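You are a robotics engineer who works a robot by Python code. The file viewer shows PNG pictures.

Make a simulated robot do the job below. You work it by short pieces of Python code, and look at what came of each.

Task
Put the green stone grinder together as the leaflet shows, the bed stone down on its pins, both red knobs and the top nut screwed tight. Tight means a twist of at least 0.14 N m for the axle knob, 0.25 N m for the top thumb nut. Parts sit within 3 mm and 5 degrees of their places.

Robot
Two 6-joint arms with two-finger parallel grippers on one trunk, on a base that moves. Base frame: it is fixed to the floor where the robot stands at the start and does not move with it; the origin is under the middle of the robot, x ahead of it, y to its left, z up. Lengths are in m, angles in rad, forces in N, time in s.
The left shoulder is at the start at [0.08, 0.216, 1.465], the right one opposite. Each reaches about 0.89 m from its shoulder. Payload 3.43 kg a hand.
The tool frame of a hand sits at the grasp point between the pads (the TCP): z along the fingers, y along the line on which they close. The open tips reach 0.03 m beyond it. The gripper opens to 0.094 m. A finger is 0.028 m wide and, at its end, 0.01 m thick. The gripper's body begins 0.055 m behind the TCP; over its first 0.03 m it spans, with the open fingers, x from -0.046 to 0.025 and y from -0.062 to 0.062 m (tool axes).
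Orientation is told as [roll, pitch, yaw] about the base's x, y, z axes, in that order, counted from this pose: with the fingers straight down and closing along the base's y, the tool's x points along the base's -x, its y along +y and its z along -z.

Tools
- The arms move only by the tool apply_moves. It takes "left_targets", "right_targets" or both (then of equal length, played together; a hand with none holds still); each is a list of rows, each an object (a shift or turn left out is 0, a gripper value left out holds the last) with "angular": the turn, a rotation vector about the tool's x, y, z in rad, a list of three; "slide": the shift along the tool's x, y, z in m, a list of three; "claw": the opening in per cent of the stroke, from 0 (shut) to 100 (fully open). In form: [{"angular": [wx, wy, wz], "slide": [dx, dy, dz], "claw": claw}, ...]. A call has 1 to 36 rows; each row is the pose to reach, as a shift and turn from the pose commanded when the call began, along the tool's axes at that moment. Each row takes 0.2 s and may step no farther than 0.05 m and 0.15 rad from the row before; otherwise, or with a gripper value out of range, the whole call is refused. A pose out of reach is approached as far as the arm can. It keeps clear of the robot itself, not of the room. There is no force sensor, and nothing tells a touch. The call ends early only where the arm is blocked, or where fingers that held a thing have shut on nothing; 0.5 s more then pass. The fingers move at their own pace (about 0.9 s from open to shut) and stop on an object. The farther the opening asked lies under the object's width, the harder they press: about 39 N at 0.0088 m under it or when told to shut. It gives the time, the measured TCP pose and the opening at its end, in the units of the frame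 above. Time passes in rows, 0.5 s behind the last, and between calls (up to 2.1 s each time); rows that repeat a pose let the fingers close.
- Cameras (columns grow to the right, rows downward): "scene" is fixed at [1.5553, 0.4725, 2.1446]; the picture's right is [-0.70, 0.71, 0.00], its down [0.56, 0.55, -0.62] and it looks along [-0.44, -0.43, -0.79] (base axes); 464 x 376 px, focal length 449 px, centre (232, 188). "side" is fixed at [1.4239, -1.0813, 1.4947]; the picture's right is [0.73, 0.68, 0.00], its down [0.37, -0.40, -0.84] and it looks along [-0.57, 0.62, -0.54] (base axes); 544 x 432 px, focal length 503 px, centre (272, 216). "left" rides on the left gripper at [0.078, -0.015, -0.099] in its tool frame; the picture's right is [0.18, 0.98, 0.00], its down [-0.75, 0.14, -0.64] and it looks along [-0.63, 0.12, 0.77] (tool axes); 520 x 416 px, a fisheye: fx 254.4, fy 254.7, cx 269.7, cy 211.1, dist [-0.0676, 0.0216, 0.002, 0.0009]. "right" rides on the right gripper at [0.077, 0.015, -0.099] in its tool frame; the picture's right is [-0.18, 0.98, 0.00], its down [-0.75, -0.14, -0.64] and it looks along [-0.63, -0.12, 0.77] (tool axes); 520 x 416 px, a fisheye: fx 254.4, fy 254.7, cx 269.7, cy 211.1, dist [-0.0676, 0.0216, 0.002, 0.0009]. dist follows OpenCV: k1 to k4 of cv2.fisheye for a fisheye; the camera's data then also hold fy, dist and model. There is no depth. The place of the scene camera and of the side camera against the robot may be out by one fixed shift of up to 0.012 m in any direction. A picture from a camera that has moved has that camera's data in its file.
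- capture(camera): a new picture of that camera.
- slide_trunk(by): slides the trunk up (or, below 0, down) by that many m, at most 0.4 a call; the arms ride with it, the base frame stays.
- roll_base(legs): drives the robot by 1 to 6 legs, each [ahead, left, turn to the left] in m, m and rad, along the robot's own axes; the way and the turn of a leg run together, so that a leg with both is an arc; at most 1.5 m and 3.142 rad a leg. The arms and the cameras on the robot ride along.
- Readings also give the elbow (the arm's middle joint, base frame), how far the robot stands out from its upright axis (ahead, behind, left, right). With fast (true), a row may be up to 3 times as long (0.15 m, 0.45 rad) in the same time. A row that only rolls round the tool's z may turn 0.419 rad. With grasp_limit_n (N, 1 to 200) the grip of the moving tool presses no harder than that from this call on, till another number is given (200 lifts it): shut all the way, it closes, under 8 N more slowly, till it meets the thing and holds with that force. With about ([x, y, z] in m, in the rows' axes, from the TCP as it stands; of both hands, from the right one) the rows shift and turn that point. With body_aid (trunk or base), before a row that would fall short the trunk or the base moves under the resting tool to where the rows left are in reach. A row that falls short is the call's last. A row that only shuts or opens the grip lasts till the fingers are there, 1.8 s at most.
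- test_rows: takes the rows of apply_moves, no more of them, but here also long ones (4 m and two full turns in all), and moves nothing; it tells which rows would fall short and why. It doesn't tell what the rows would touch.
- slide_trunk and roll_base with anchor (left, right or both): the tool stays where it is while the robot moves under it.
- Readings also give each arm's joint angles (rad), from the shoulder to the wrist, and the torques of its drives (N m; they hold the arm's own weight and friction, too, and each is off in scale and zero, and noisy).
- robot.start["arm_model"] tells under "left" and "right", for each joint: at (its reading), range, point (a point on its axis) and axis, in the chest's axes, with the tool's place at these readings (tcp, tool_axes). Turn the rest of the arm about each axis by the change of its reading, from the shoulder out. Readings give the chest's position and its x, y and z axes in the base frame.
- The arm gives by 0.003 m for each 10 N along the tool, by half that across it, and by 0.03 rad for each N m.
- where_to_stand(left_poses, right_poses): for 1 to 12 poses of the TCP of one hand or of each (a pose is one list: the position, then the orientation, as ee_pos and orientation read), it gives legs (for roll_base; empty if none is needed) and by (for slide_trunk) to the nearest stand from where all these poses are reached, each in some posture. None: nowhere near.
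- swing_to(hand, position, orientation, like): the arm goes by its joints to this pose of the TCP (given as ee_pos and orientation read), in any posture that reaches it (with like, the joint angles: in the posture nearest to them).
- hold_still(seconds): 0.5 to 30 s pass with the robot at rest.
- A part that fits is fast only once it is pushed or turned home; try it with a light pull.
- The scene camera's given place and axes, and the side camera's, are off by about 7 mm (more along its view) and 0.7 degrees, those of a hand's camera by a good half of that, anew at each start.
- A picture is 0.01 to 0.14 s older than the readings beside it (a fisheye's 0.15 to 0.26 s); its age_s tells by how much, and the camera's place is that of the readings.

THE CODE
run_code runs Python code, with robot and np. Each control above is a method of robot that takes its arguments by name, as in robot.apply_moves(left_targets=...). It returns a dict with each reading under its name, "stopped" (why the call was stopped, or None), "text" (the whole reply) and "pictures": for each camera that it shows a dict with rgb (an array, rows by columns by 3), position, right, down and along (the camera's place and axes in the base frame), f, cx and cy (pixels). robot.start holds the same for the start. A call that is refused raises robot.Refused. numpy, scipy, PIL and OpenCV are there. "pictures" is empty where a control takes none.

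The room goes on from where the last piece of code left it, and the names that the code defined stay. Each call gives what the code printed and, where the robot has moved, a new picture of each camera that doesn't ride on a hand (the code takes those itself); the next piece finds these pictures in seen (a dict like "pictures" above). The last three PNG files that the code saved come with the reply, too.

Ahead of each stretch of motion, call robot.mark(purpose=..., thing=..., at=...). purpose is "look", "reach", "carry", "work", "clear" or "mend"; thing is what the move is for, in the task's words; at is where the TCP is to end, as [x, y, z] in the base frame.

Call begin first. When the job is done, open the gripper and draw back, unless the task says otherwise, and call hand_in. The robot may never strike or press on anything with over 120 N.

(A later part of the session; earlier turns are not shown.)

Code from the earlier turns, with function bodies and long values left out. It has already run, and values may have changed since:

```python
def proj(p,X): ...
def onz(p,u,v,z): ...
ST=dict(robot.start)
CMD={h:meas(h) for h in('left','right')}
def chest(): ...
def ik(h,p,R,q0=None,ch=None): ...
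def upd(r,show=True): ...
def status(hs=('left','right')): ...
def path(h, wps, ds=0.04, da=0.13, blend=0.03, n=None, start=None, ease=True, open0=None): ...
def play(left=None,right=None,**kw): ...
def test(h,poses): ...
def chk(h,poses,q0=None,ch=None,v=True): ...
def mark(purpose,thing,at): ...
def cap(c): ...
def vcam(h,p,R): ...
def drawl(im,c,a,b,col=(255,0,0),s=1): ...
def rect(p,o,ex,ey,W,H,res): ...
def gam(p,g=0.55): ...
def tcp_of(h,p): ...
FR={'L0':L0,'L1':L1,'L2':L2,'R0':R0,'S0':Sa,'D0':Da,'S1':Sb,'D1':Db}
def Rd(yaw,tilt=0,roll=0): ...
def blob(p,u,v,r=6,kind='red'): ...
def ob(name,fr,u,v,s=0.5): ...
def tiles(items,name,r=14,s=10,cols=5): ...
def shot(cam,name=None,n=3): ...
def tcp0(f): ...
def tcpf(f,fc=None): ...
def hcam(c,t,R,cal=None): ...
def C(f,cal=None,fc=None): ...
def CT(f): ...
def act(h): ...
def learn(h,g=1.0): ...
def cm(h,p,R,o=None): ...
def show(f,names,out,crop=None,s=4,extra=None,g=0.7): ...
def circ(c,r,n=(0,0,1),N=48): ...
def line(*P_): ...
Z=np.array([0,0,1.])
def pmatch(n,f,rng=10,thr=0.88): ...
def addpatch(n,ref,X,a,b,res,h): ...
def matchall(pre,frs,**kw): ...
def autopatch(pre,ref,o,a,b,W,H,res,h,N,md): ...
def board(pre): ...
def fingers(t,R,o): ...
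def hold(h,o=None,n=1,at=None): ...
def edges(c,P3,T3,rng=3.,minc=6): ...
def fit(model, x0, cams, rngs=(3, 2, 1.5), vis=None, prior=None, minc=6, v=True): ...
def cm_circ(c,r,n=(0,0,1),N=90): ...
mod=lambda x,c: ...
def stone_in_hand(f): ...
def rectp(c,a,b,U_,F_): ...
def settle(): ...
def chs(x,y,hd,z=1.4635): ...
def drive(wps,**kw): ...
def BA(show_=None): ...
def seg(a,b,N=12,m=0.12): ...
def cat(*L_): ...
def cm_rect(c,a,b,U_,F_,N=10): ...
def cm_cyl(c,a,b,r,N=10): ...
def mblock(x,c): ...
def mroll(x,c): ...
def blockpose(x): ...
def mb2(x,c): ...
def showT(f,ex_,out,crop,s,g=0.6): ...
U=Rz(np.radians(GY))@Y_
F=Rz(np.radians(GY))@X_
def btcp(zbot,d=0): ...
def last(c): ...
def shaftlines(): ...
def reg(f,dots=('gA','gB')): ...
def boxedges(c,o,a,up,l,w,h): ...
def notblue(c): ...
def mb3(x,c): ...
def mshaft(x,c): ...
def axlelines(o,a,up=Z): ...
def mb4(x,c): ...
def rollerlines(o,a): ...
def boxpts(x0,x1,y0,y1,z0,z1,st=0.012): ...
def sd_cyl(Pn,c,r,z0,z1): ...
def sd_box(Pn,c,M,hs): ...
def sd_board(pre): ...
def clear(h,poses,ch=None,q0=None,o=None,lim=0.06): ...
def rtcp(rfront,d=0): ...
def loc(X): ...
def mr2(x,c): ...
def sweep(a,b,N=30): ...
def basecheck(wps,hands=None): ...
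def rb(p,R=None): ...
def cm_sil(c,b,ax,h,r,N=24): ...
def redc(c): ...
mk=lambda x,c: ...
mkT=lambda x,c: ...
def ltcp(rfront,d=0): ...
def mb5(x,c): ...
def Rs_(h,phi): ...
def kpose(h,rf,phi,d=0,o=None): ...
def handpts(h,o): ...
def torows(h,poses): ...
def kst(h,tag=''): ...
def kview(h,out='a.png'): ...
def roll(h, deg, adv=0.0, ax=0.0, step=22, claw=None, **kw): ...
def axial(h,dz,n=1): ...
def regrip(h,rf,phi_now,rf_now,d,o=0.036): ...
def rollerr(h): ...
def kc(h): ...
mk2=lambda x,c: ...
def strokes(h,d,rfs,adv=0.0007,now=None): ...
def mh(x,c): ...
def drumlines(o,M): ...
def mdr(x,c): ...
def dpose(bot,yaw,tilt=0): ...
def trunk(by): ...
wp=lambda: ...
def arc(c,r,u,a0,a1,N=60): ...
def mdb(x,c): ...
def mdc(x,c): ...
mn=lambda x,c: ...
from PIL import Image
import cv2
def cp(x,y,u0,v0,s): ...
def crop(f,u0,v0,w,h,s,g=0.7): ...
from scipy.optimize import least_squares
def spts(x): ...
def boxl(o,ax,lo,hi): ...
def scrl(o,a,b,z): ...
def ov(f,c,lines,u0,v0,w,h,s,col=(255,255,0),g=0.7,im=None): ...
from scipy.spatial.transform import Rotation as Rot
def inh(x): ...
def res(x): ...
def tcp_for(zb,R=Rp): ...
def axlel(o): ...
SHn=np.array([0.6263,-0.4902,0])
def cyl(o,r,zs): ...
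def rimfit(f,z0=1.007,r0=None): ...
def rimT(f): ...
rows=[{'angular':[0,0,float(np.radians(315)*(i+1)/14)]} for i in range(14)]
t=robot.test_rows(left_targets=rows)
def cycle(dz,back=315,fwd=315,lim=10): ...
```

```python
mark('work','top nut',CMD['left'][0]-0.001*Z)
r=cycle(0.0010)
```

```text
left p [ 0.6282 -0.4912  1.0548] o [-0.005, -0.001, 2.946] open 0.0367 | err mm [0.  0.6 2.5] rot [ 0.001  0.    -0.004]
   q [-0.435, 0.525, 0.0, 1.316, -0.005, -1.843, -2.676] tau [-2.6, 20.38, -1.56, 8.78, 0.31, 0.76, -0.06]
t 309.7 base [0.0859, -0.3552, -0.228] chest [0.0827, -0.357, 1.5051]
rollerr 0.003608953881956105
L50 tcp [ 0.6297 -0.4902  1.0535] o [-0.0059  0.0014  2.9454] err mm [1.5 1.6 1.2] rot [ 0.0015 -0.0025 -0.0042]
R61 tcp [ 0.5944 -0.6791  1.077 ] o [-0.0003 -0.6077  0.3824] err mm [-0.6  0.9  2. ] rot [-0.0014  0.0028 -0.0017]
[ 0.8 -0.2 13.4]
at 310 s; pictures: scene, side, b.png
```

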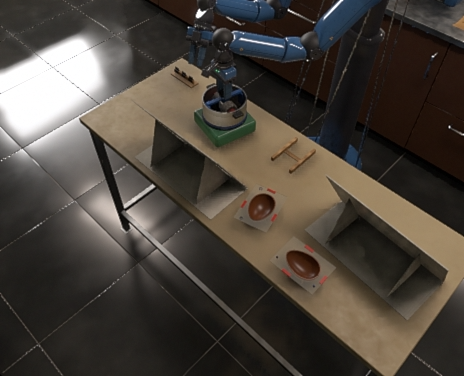

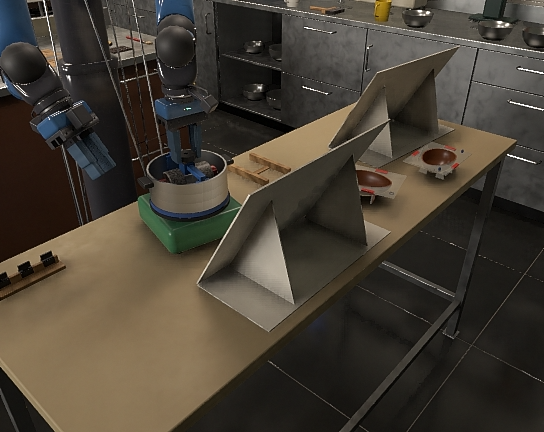

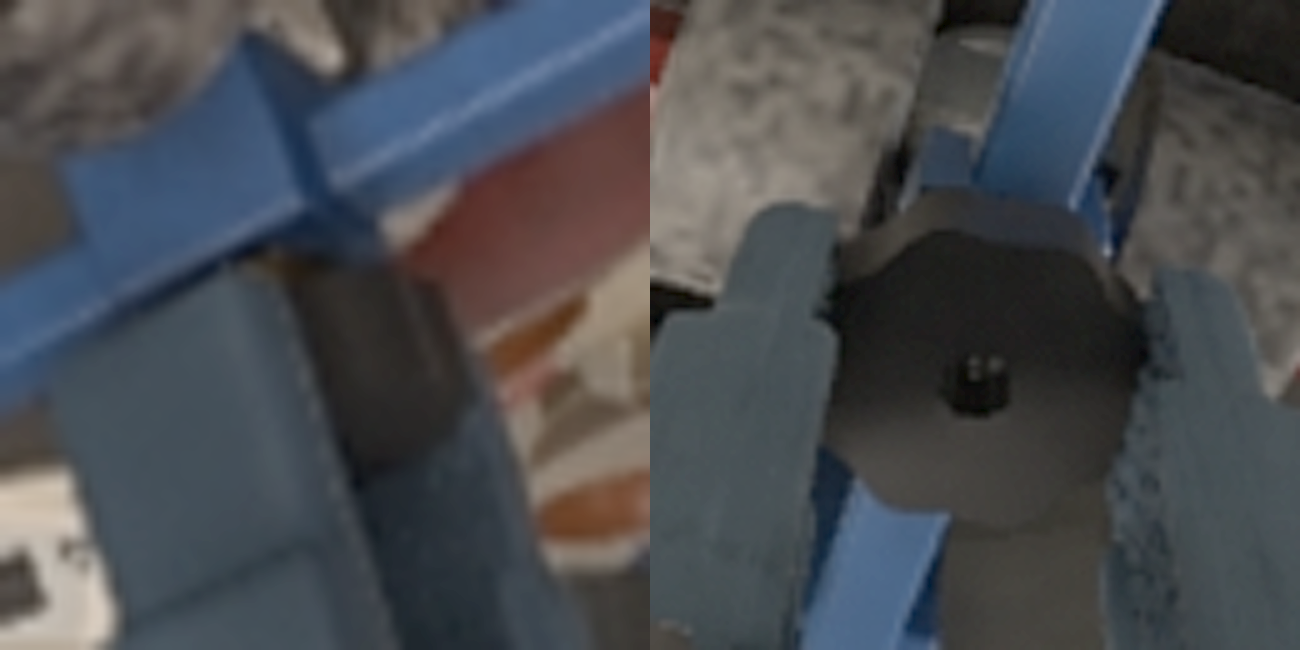

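```python
shot('left'); shot('right')
Image.fromarray(np.hstack([crop(f,290,0,220,200,3) for f in ('R55','R60',last('R'))])).save('a.png')
Image.fromarray(np.hstack([crop(f,120,20,290,240,2) for f in ('L48','L49',last('L'))])).save('b.png')
print([FR[f].get('age_s') for f in ('L48','L49','L50',last('L'))])
```

```text
L51 tcp [ 0.6297 -0.4902  1.0535] o [-0.0059  0.0014  2.9454] err mm [1.5 1.6 1.2] rot [ 0.0015 -0.0025 -0.0042]
R62 tcp [ 0.5944 -0.6791  1.077 ] o [-0.0003 -0.6077  0.3824] err mm [-0.6  0.9  2. ] rot [-0.0014  0.0028 -0.0017]
[0.218, 0.222, 0.223, 0.223]
at 310 s; pictures: a.png, b.png
```

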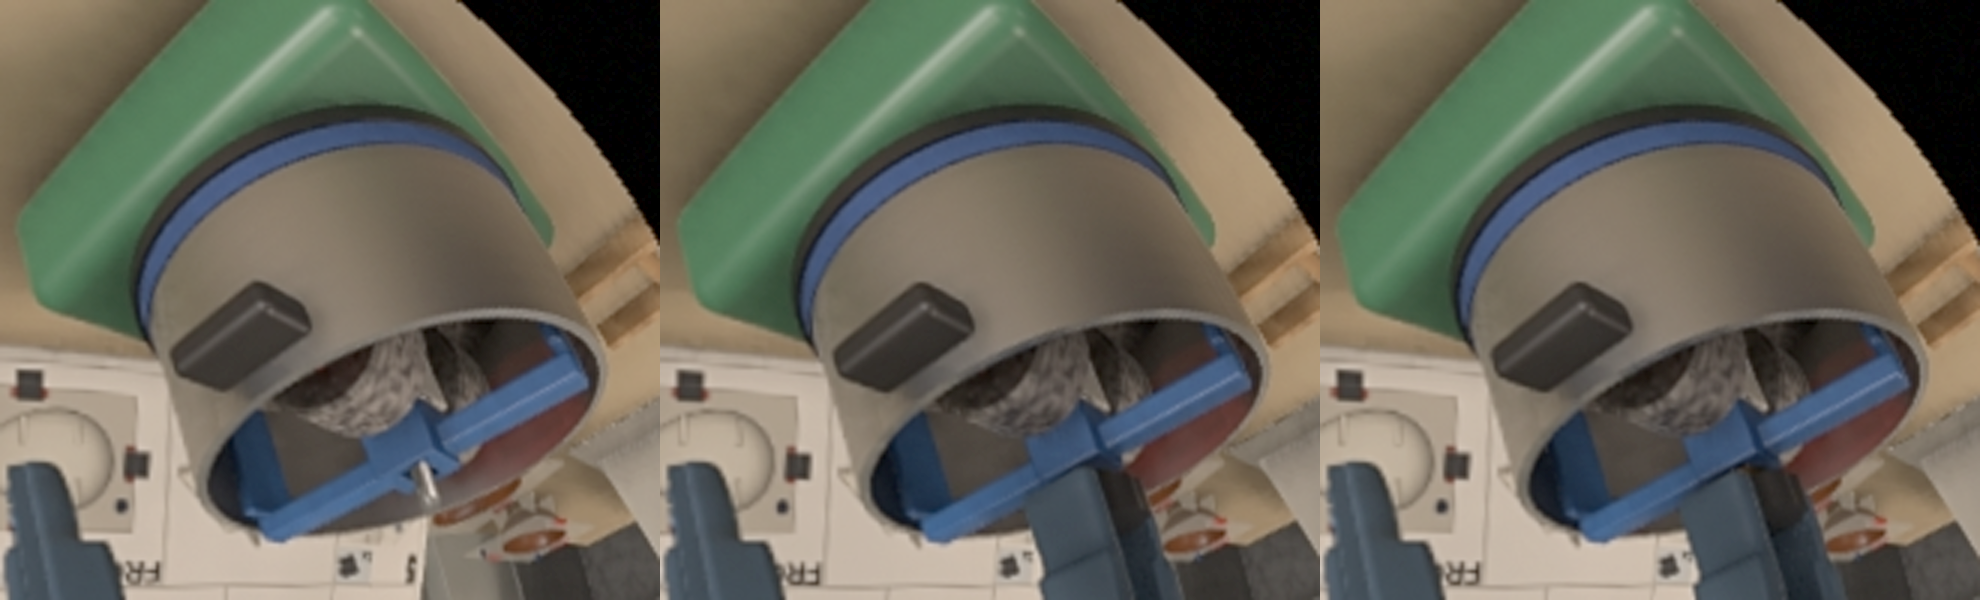

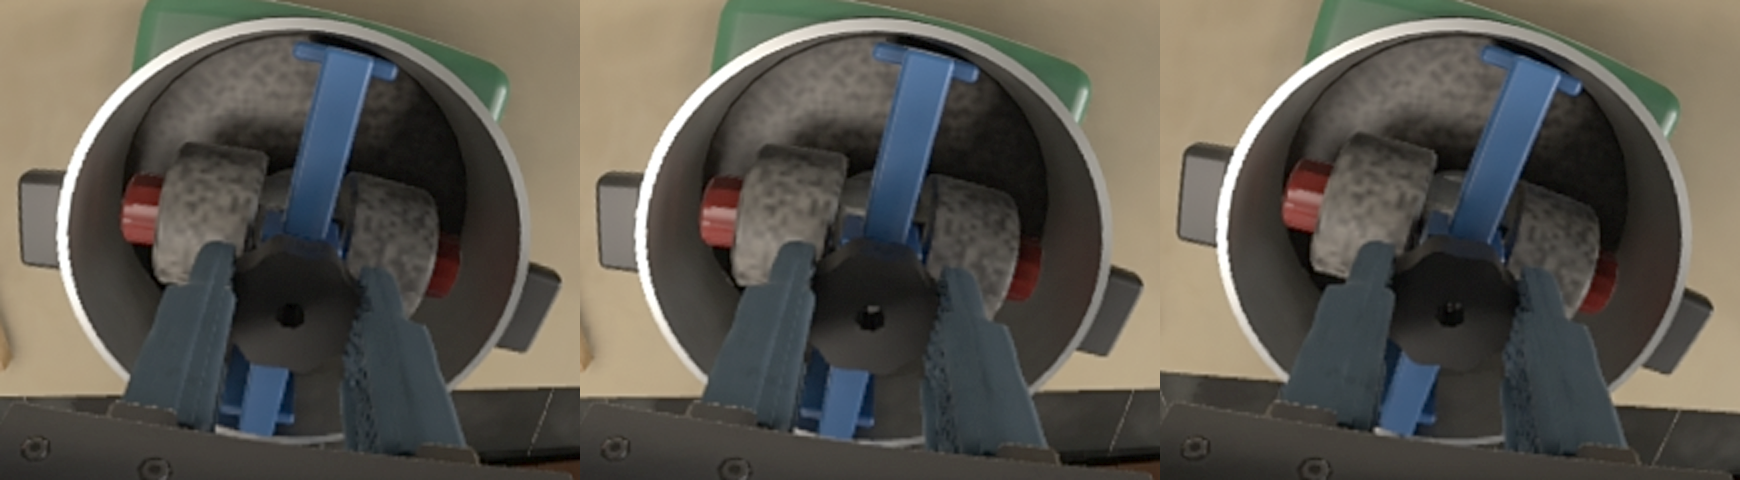

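```python
mark('work','top nut',CMD['left'][0]-0.0013*Z)
r=cycle(0.0013)
```

```text
left p [ 0.6289 -0.4905  1.0532] o [-0.002, -0.004, 2.943] open 0.0367 | err mm [0.7 1.3 2.2] rot [-0.001  0.004 -0.007]
   q [-0.433, 0.527, 0.0, 1.311, -0.002, -1.841, -2.681] tau [-2.57, 17.62, -0.89, 7.55, 0.12, 0.26, 0.0]
t 318.2 base [0.0859, -0.3552, -0.228] chest [0.0828, -0.3571, 1.5051]
rollerr 0.0066174817475381075
L52 tcp [ 0.6283 -0.4902  1.0531] o [-0.003  -0.006   2.9423] err mm [0.1 1.6 2.1] rot [ 0.0001  0.0053 -0.0074]
R63 tcp [ 0.5944 -0.6792  1.0769] o [-0.0002 -0.6076  0.3822] err mm [-0.6  0.8  1.9] rot [-0.0014  0.0029 -0.0019]
[ 1.  -0.2 12.3]
at 318 s; pictures: scene, side, b.png
```

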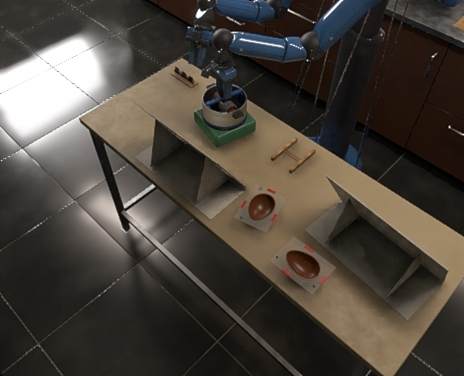

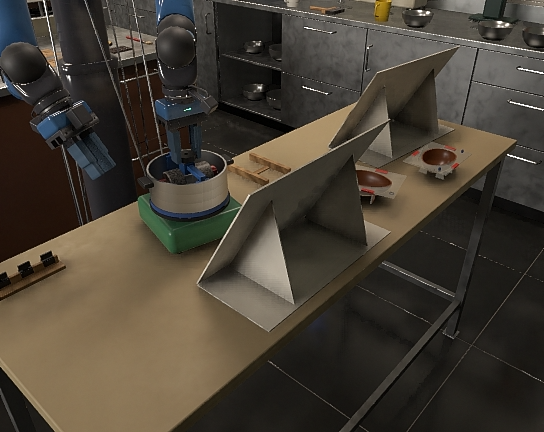

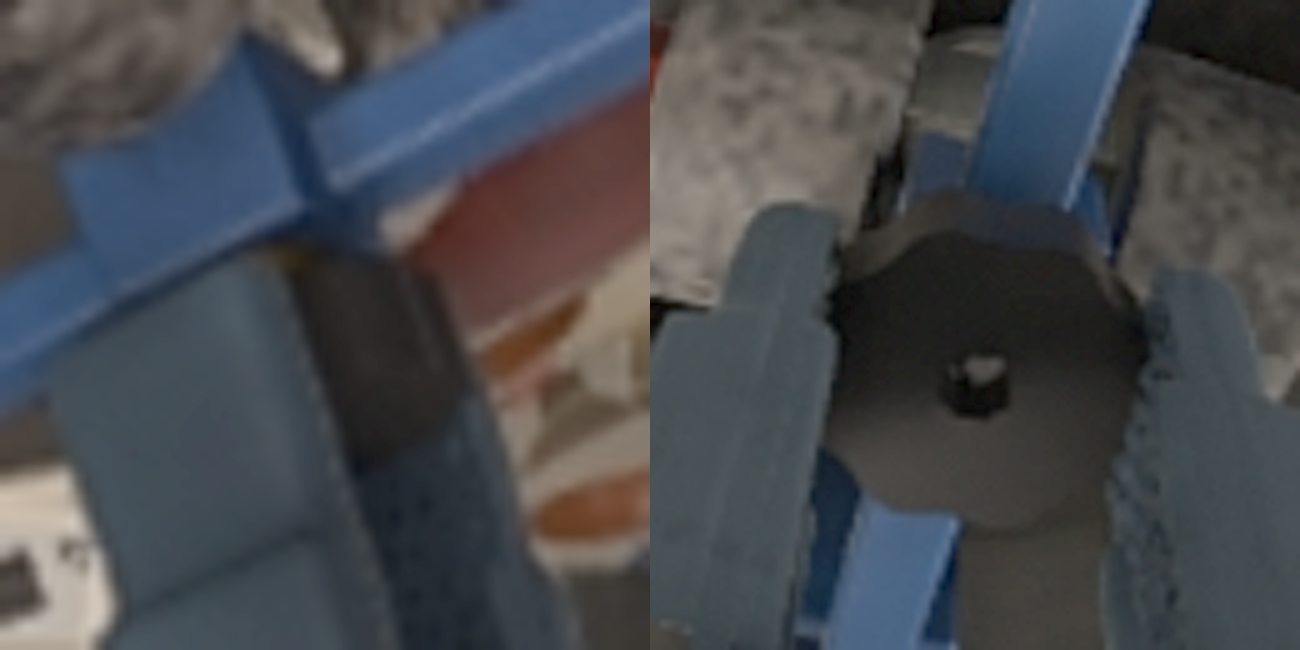

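```python
mark('work','top nut',CMD['left'][0]-0.0012*Z)
r=cycle(0.0012)
```

```text
left p [ 0.6289 -0.4905  1.0532] o [-0.005, 0.002, 2.955] open 0.0386 | err mm [0.7 1.2 3.4] rot [ 0.001 -0.003  0.005]
   q [-0.433, 0.522, 0.0, 1.318, -0.003, -1.84, -2.669] tau [-3.19, 17.67, -1.28, 8.61, 0.32, 0.26, -0.11]
t 326.6 base [0.0859, -0.3552, -0.228] chest [0.0829, -0.3574, 1.5051]
rollerr -0.005404345890279503
L53 tcp [ 0.6278 -0.4912  1.053 ] o [-0.0027  0.0013  2.9549] err mm [-0.4  0.6  3.2] rot [-0.0016 -0.0018  0.0053]
R64 tcp [ 0.5946 -0.6793  1.0768] o [ 0.0001 -0.6076  0.3822] err mm [-0.4  0.7  1.8] rot [-0.0011  0.003  -0.0017]
[ 0.9  0.1 12.5]
at 327 s; pictures: scene, side, b.png
```

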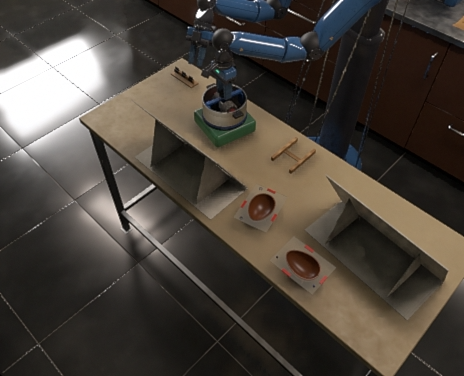

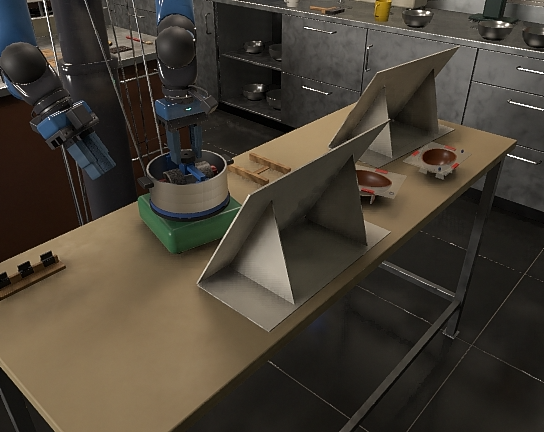

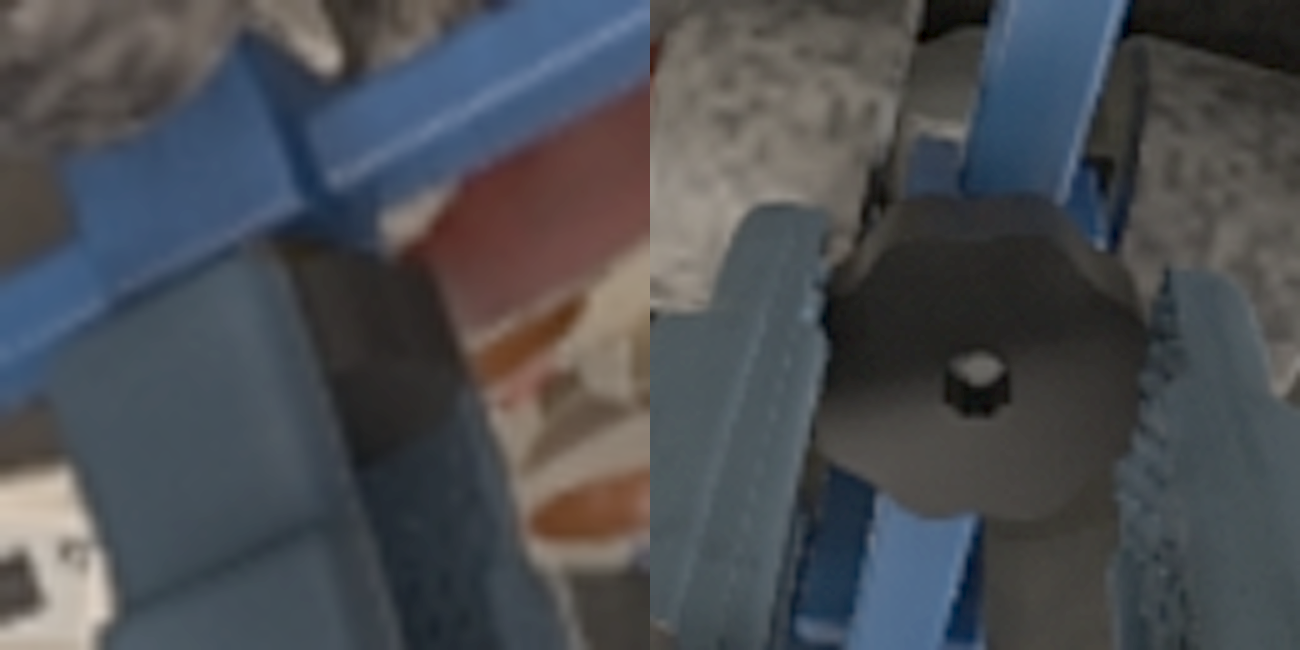

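```python
ctl=CT('L53')
hc=onz(ctl,*cp(327,385,200,100,5),0.018); print(hc)
def lobes(o,ph,z):
    t=np.linspace(0,2*np.pi,161); r=0.0195+0.001*np.cos(8*(t-ph))
    return [np.c_[o[0]+r*np.cos(t),o[1]+r*np.sin(t),np.full(len(t),z)]]
ims=[ov('L53',ctl,lobes(hc,np.radians(22.5+d),0.018),221,130,90,90,6,g=0.5) for d in (-8,-12,-16)]
Image.fromarray(np.hstack(ims)).save('a.png')
```

```text
[-0.0002 -0.0003  0.018 ]
at 327 s; pictures: a.png
```

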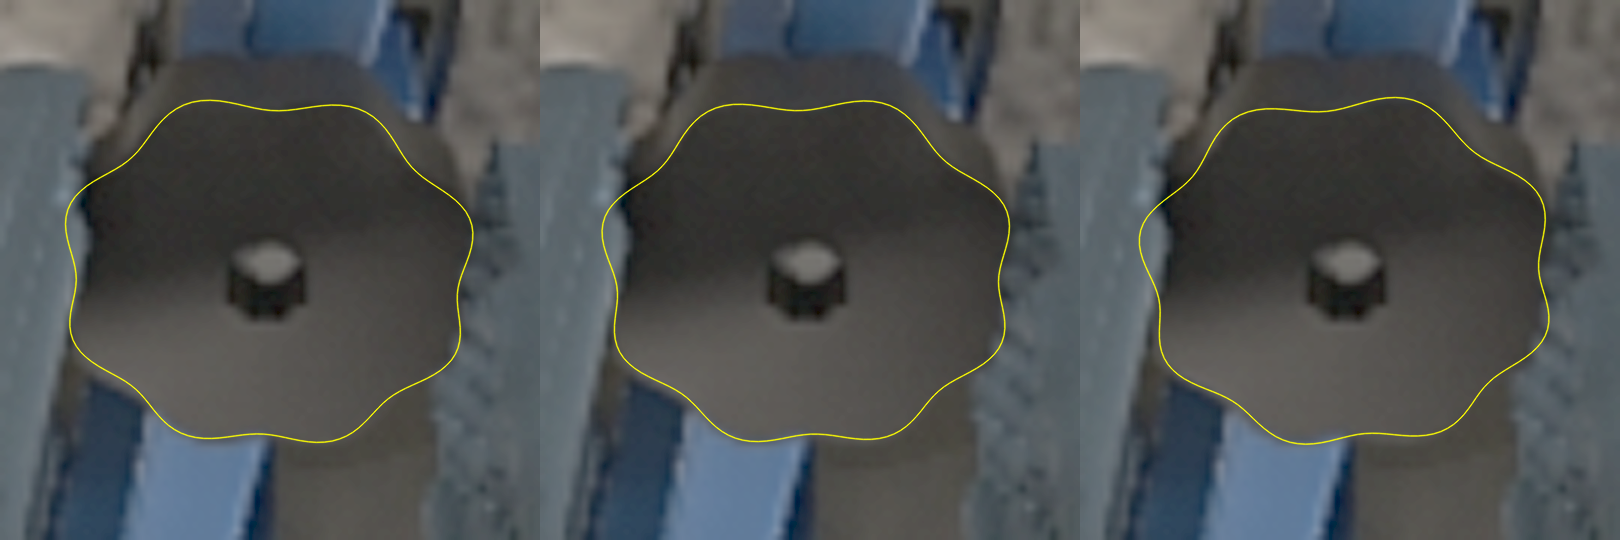

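```python
def rowsL(rows,deg,**kw):
    r=robot.apply_moves(left_targets=rows,**kw)
    ST.update({k:v for k,v in r.items() if k not in ('text','pictures')})
    p,R=CMD['left']; CMD['left']=(p,R@Rot.from_rotvec([0,0,np.radians(deg)]).as_matrix())
    if r['stopped']: print('STOPPED',r['text'])
    return r
A=lambda d:{'angular':[0,0,float(np.radians(d))]}
mark('work','top nut',CMD['left'][0])
r=rowsL([{'claw':52},A(-19),A(-39),A(-58),dict(A(-58),claw=0),A(-55),A(-52),A(-50)],-50,grasp_limit_n=25)
status('left'); print(rollerr('left'))
shot('left'); shot('right')
Image.fromarray(np.hstack([crop(last('R'),405,130,65,65,10,0.5),crop(last('L'),200,100,130,130,5,0.6)])).save('b.png')
```

```text
left p [ 0.6276 -0.49    1.0531] o [-0.003, 0.0, -2.437] open 0.0372 | err mm [-0.6  1.7  3.3] rot [-0.002  0.002  0.024]
   q [-0.433, 0.522, 0.0, 1.316, 0.0, -1.841, -1.773] tau [-1.74, 19.29, -1.17, 8.53, 0.0, 0.84, -0.75]
t 330.0 base [0.0859, -0.3552, -0.228] chest [0.0823, -0.3574, 1.5051]
-0.023910345591541742
L54 tcp [ 0.6281 -0.4899  1.0523] o [-0.0048 -0.0003 -2.4347] err mm [-0.1  1.8  2.5] rot [-0.0005  0.0033  0.0263]
R65 tcp [ 0.5941 -0.6794  1.0769] o [-0.0002 -0.608   0.3823] err mm [-0.9  0.6  1.9] rot [-0.0012  0.0026 -0.0017]
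at 330 s; pictures: scene, side, b.png
```

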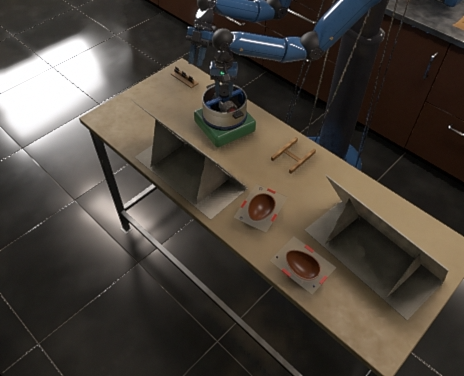

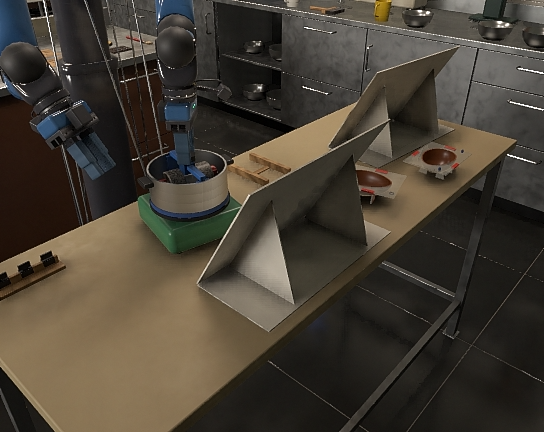

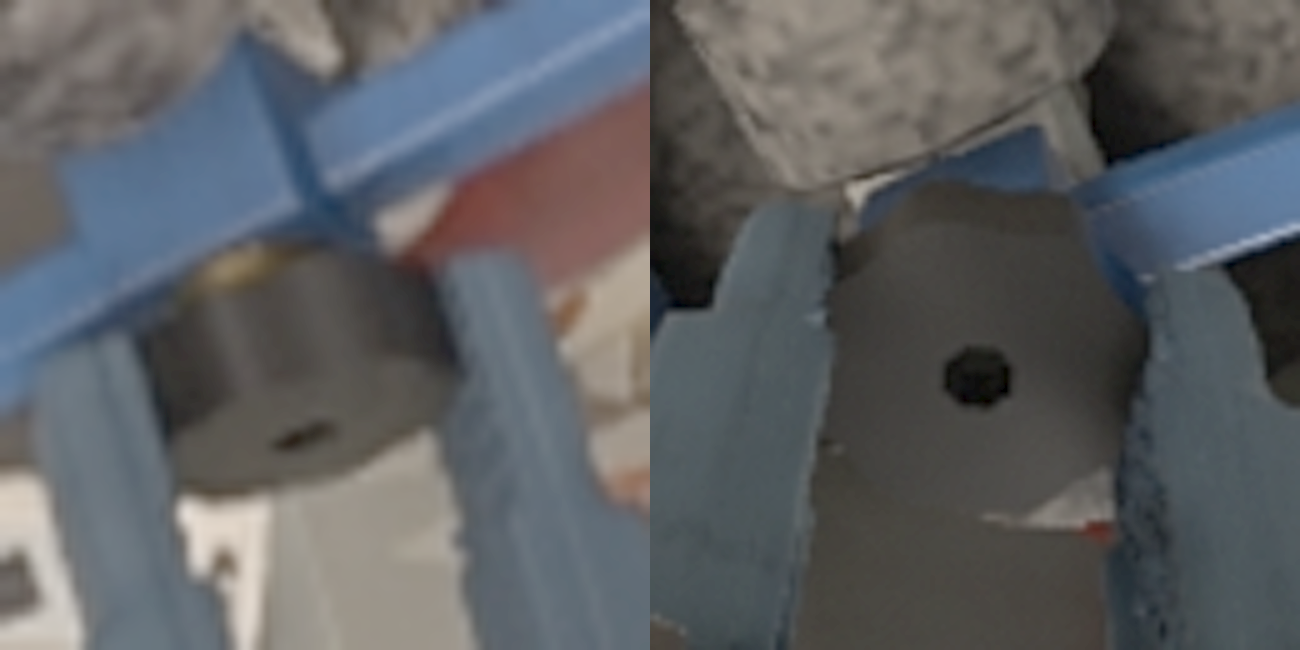

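```python
cR=C('R65'); c56=C('R56')
def onaxis(c,uv):
    s=least_squares(lambda x:proj(c,SHn+x[0]*np.array([0.83,-0.56,0])+x[1]*Z)[0]-uv,[0,1.02],x_scale=0.01); return s.x
print('slot',onaxis(c56,cp(280,247,410,140,14)),'tip',onaxis(c56,cp(330,395,410,140,14)),'nut top',onaxis(c56,np.array(cp(303,436,405,130,10))-[0.35,0.05]))
o=SHn+0.0004*np.array([0.83,-0.56,0])
L1=boxl(o+1.0158*Z,[F,U,Z],(-.013,-.0125,-.0001),(.013,.0125,0))
im1=ov('R56',c56,L1,405,135,75,95,8,g=0.5)
o2=SHn+np.array([0.0008,0.0018,0])-0.0014*np.array([0.83,-0.56,0])
im1=ov('R56',c56,cyl(o2,0.011,(1.0688,))+cyl(o2,0.020,(1.074,1.0858)),405,135,75,95,8,im=im1)
im2=ov('R65',c56,L1+cyl(o,0.011,(1.0165,))+cyl(o,0.020,(1.0217,1.0335)),410,138,47,47,16,g=0.5)
Image.fromarray(im1).save('a.png'); Image.fromarray(np.hstack([im2,crop('R65',410,138,47,47,16,0.5)])).save('b.png')
```

```text
slot [0.0006 1.0161] tip [0.0005 1.0285] nut top [0.0008 1.0345]
at 330 s; pictures: a.png, b.png
```

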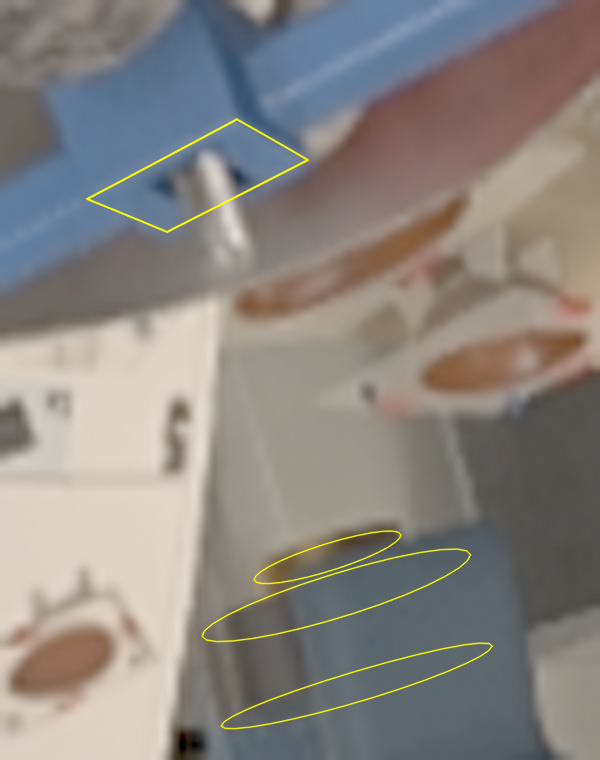

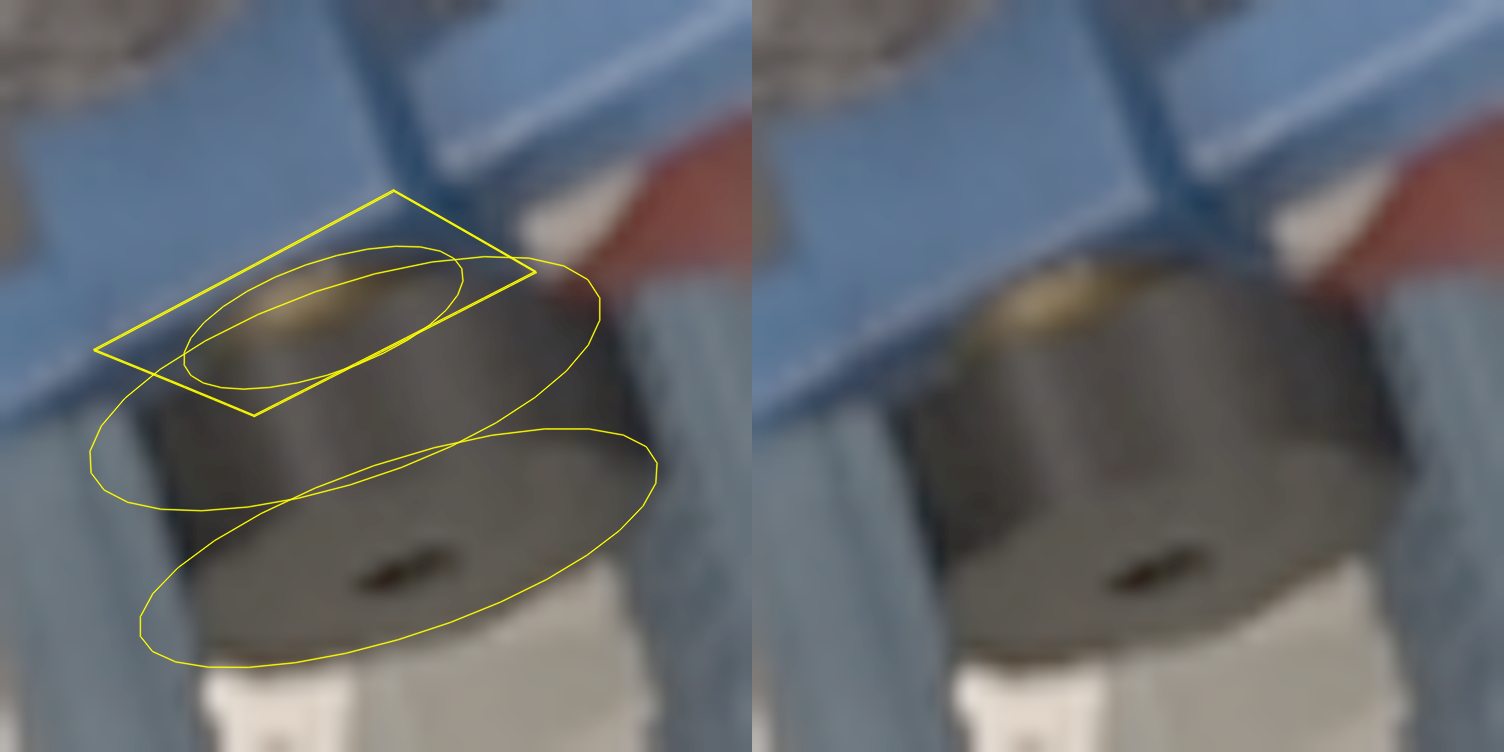

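```python
p0,R0=CMD['left']
pl=path('left',[(p0+0.042*Z,R0,0.056),(np.array([0.59,-0.40,1.11]),Rd(-32,14,85)),(np.array([0.52,-0.30,1.12]),Rd(-24,25,60))],open0=0.056,blend=0.015)
pr=path('right',[(np.array([0.51,-0.69,1.11]),Rd(15,28))],n=len(pl))
clear('left',pl); clear('right',pr); t1=test('left',pl); t2=test('right',pr); print(t1,t2,len(pl),len(pr))
if 'every row' in t1 and 'every row' in t2:
    mark('clear','top nut',pl[-1][0])
    r=play(left=hold('left',0.056,1))
    r=play(left=pl,right=pr); status('left'); status('right')
    shot('left'); shot('right')
    Image.fromarray(np.hstack([FR[last('L')]['rgb'],FR[last('R')]['rgb']])).save('a.png')
```

```text
left 11 maxerr 0.0 qmin [-0.43 -0.16  0.    1.34 -0.   -1.96 -1.8 ] qmax [-0.18  0.54  0.    2.39  0.01 -1.79 -1.06] qend [-0.18 -0.16  0.    2.39  0.01 -1.79 -1.06] maxstep 0.16
  clearances {'shaft': (0.019, 'fin', 0), 'rollers': (0.037, 'fin', 0), 'drum': (0.037, 'fin', 0)}
right 11 maxerr 0.0 qmin [ 0.13  0.03  0.    1.83  0.3  -1.76 -0.66] qmax [ 0.17  0.15  0.    2.13  0.39 -1.51 -0.55] qend [ 0.17  0.03  0.    2.13  0.3  -1.76 -0.55] maxstep 0.03
  clearances {}
every row is in reach every row is in reach 11 11
left p [ 0.5182 -0.2983  1.1207] o [0.382, -0.212, -1.507] open 0.0561 | err mm [-1.8  1.7  0.7] rot [0.001 0.002 0.   ]
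   q [-0.173, -0.168, 0.0, 2.398, 0.009, -1.794, -1.063] tau [-1.97, 5.48, -1.09, 6.2, -0.04, 0.54, 0.06]
t 334.2 base [0.0859, -0.3552, -0.228] chest [0.0831, -0.3579, 1.504]
right p [ 0.5103 -0.6888  1.1099] o [-0.002, -0.491, 0.263] open 0.0255 | err mm [ 0.3  1.2 -0.1] rot [-0.001 -0.003  0.   ]
   q [0.169, 0.023, 0.0, 2.143, 0.297, -1.754, -0.545] tau [-0.31, 9.11, -0.08, 5.92, 0.36, 0.36, 0.01]
t 334.2 base [0.0859, -0.3552, -0.228] chest [0.0831, -0.3579, 1.504]
L55 tcp [ 0.5199 -0.2994  1.1192] o [ 0.3828 -0.2148 -1.5079] err mm [-0.1  0.6 -0.8] rot [-0.0019  0.0009 -0.0005]
R66 tcp [ 0.508  -0.6896  1.1104] o [-0.0056 -0.4918  0.2617] err mm [-2.   0.4  0.4] rot [-0.004  -0.0043 -0.0027]
at 334 s; pictures: scene, side, a.png
```

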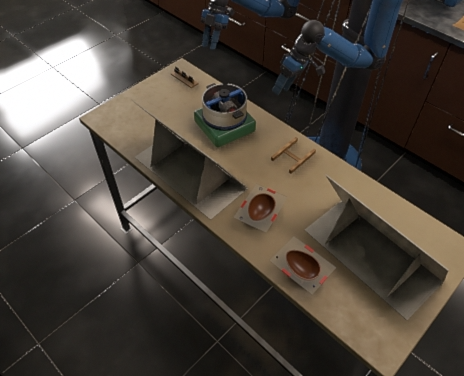

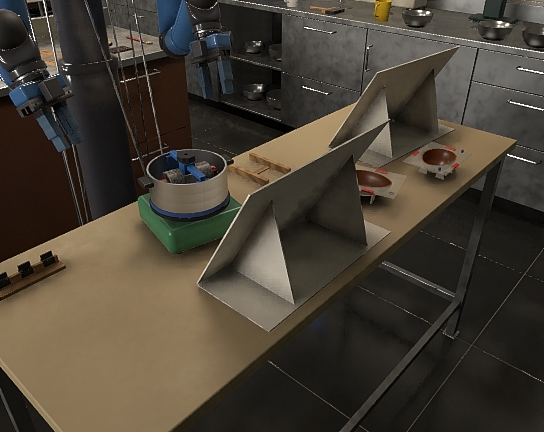

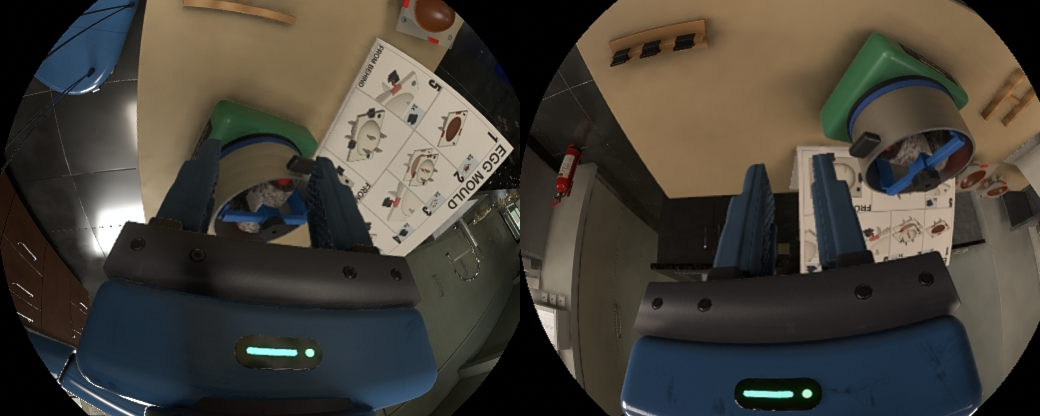

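```python
s0=robot.start['pictures']
def up(im,u0,v0,w,h,s): return cv2.resize(np.asarray(im)[v0:v0+h,u0:u0+w],None,fx=s,fy=s,interpolation=cv2.INTER_CUBIC)
Image.fromarray(np.hstack([up(s0['scene']['rgb'],70,40,394,336,2),up(seen['scene']['rgb'],70,40,394,336,2)])).save('a.png')
Image.fromarray(np.hstack([up(s0['side']['rgb'],125,130,130,130,6),up(seen['side']['rgb'],125,130,130,130,6)])).save('b.png')
Image.fromarray(np.hstack([crop('R66',290,25,180,180,4)[::-1,::-1],crop('L55',175,80,180,180,4)[::-1,::-1]])).save('c.png')
# yaw of bar, drum handles against the base, from the top view L53
c=C('L53')
print('ok')
```

```text
ok
at 334 s; pictures: a.png, b.png, c.png
```

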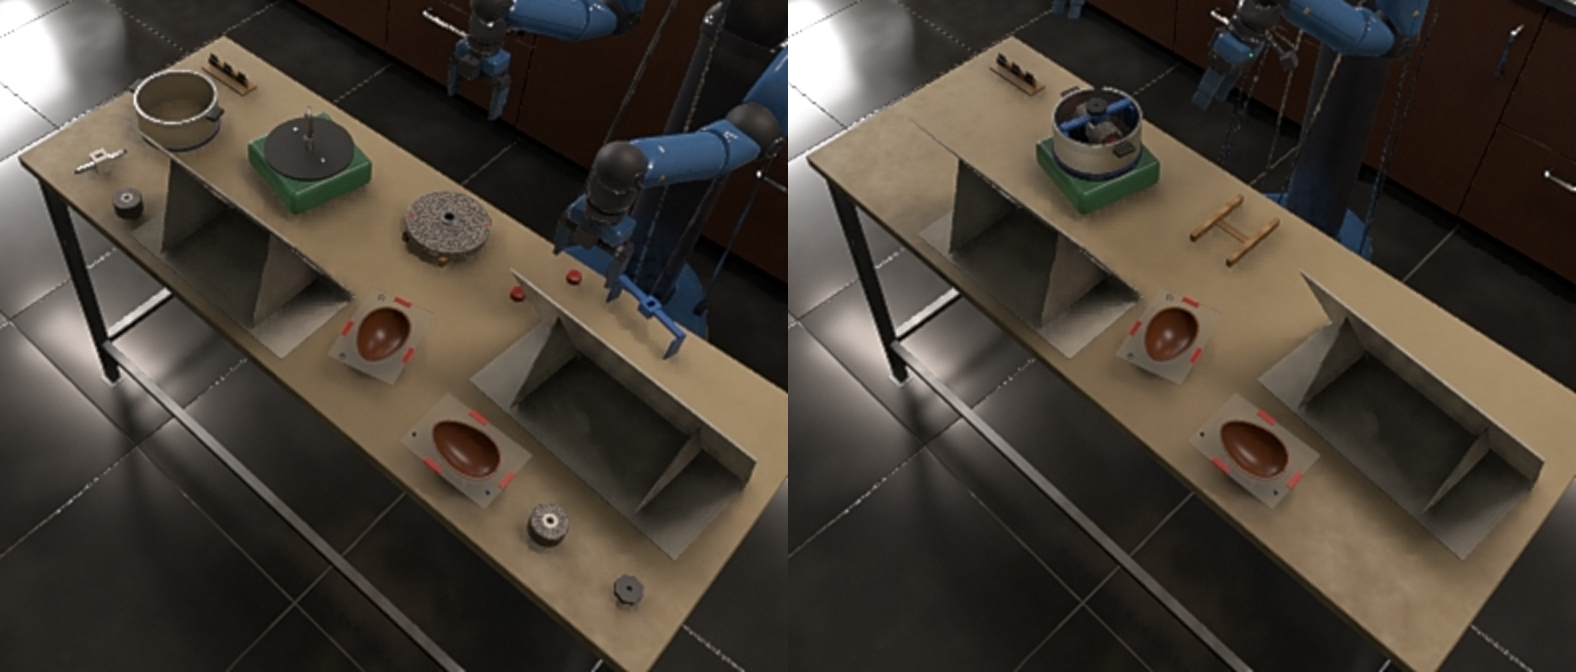

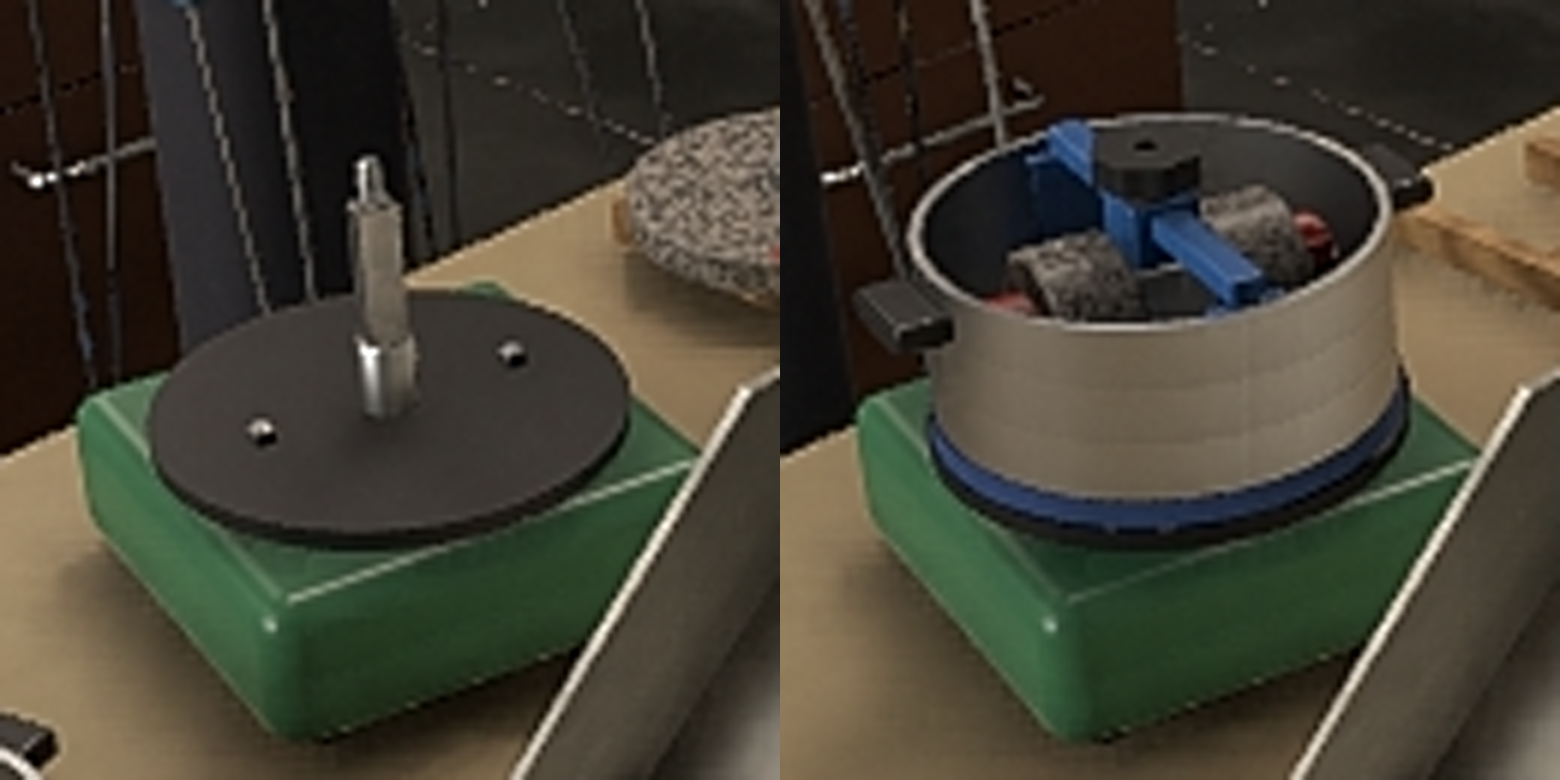

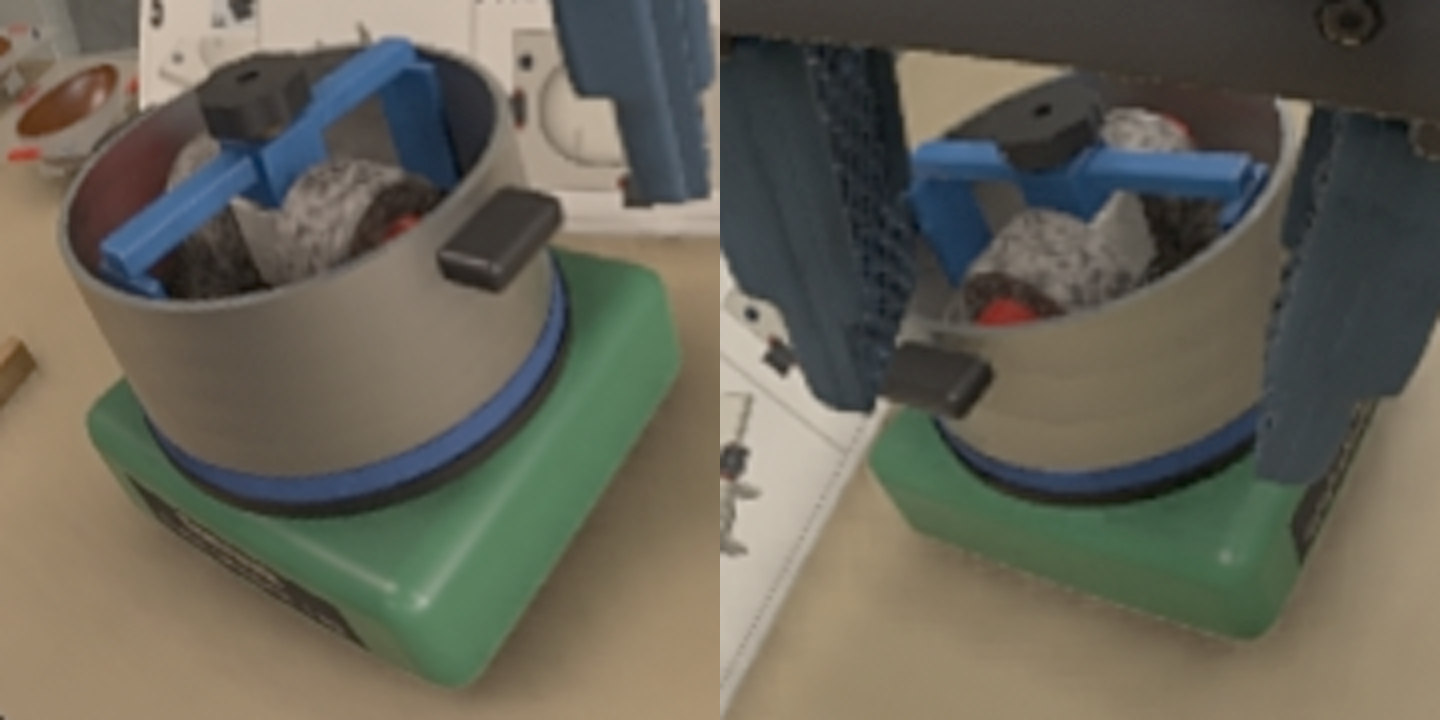

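```python
x,n,e=rimfit('L54'); o=np.array([x[0],x[1],0])
def model(o): return scrl(o+1.0145*Z,F,-U,Z)+[np.array([o+t*U+1.0*Z for t in np.linspace(-.11,.11,30)])]
im=ov('L54',C('L54'),model(o),120,10,290,240,4)
Image.fromarray(im).save('a.png')
Image.fromarray(np.hstack([ov('R66',C('R66'),model(SHn),320,105,140,110,6),ov('L55',C('L55'),model(SHn),195,140,140,110,6)])).save('b.png')
```

```text
at 334 s; pictures: a.png, b.png
```

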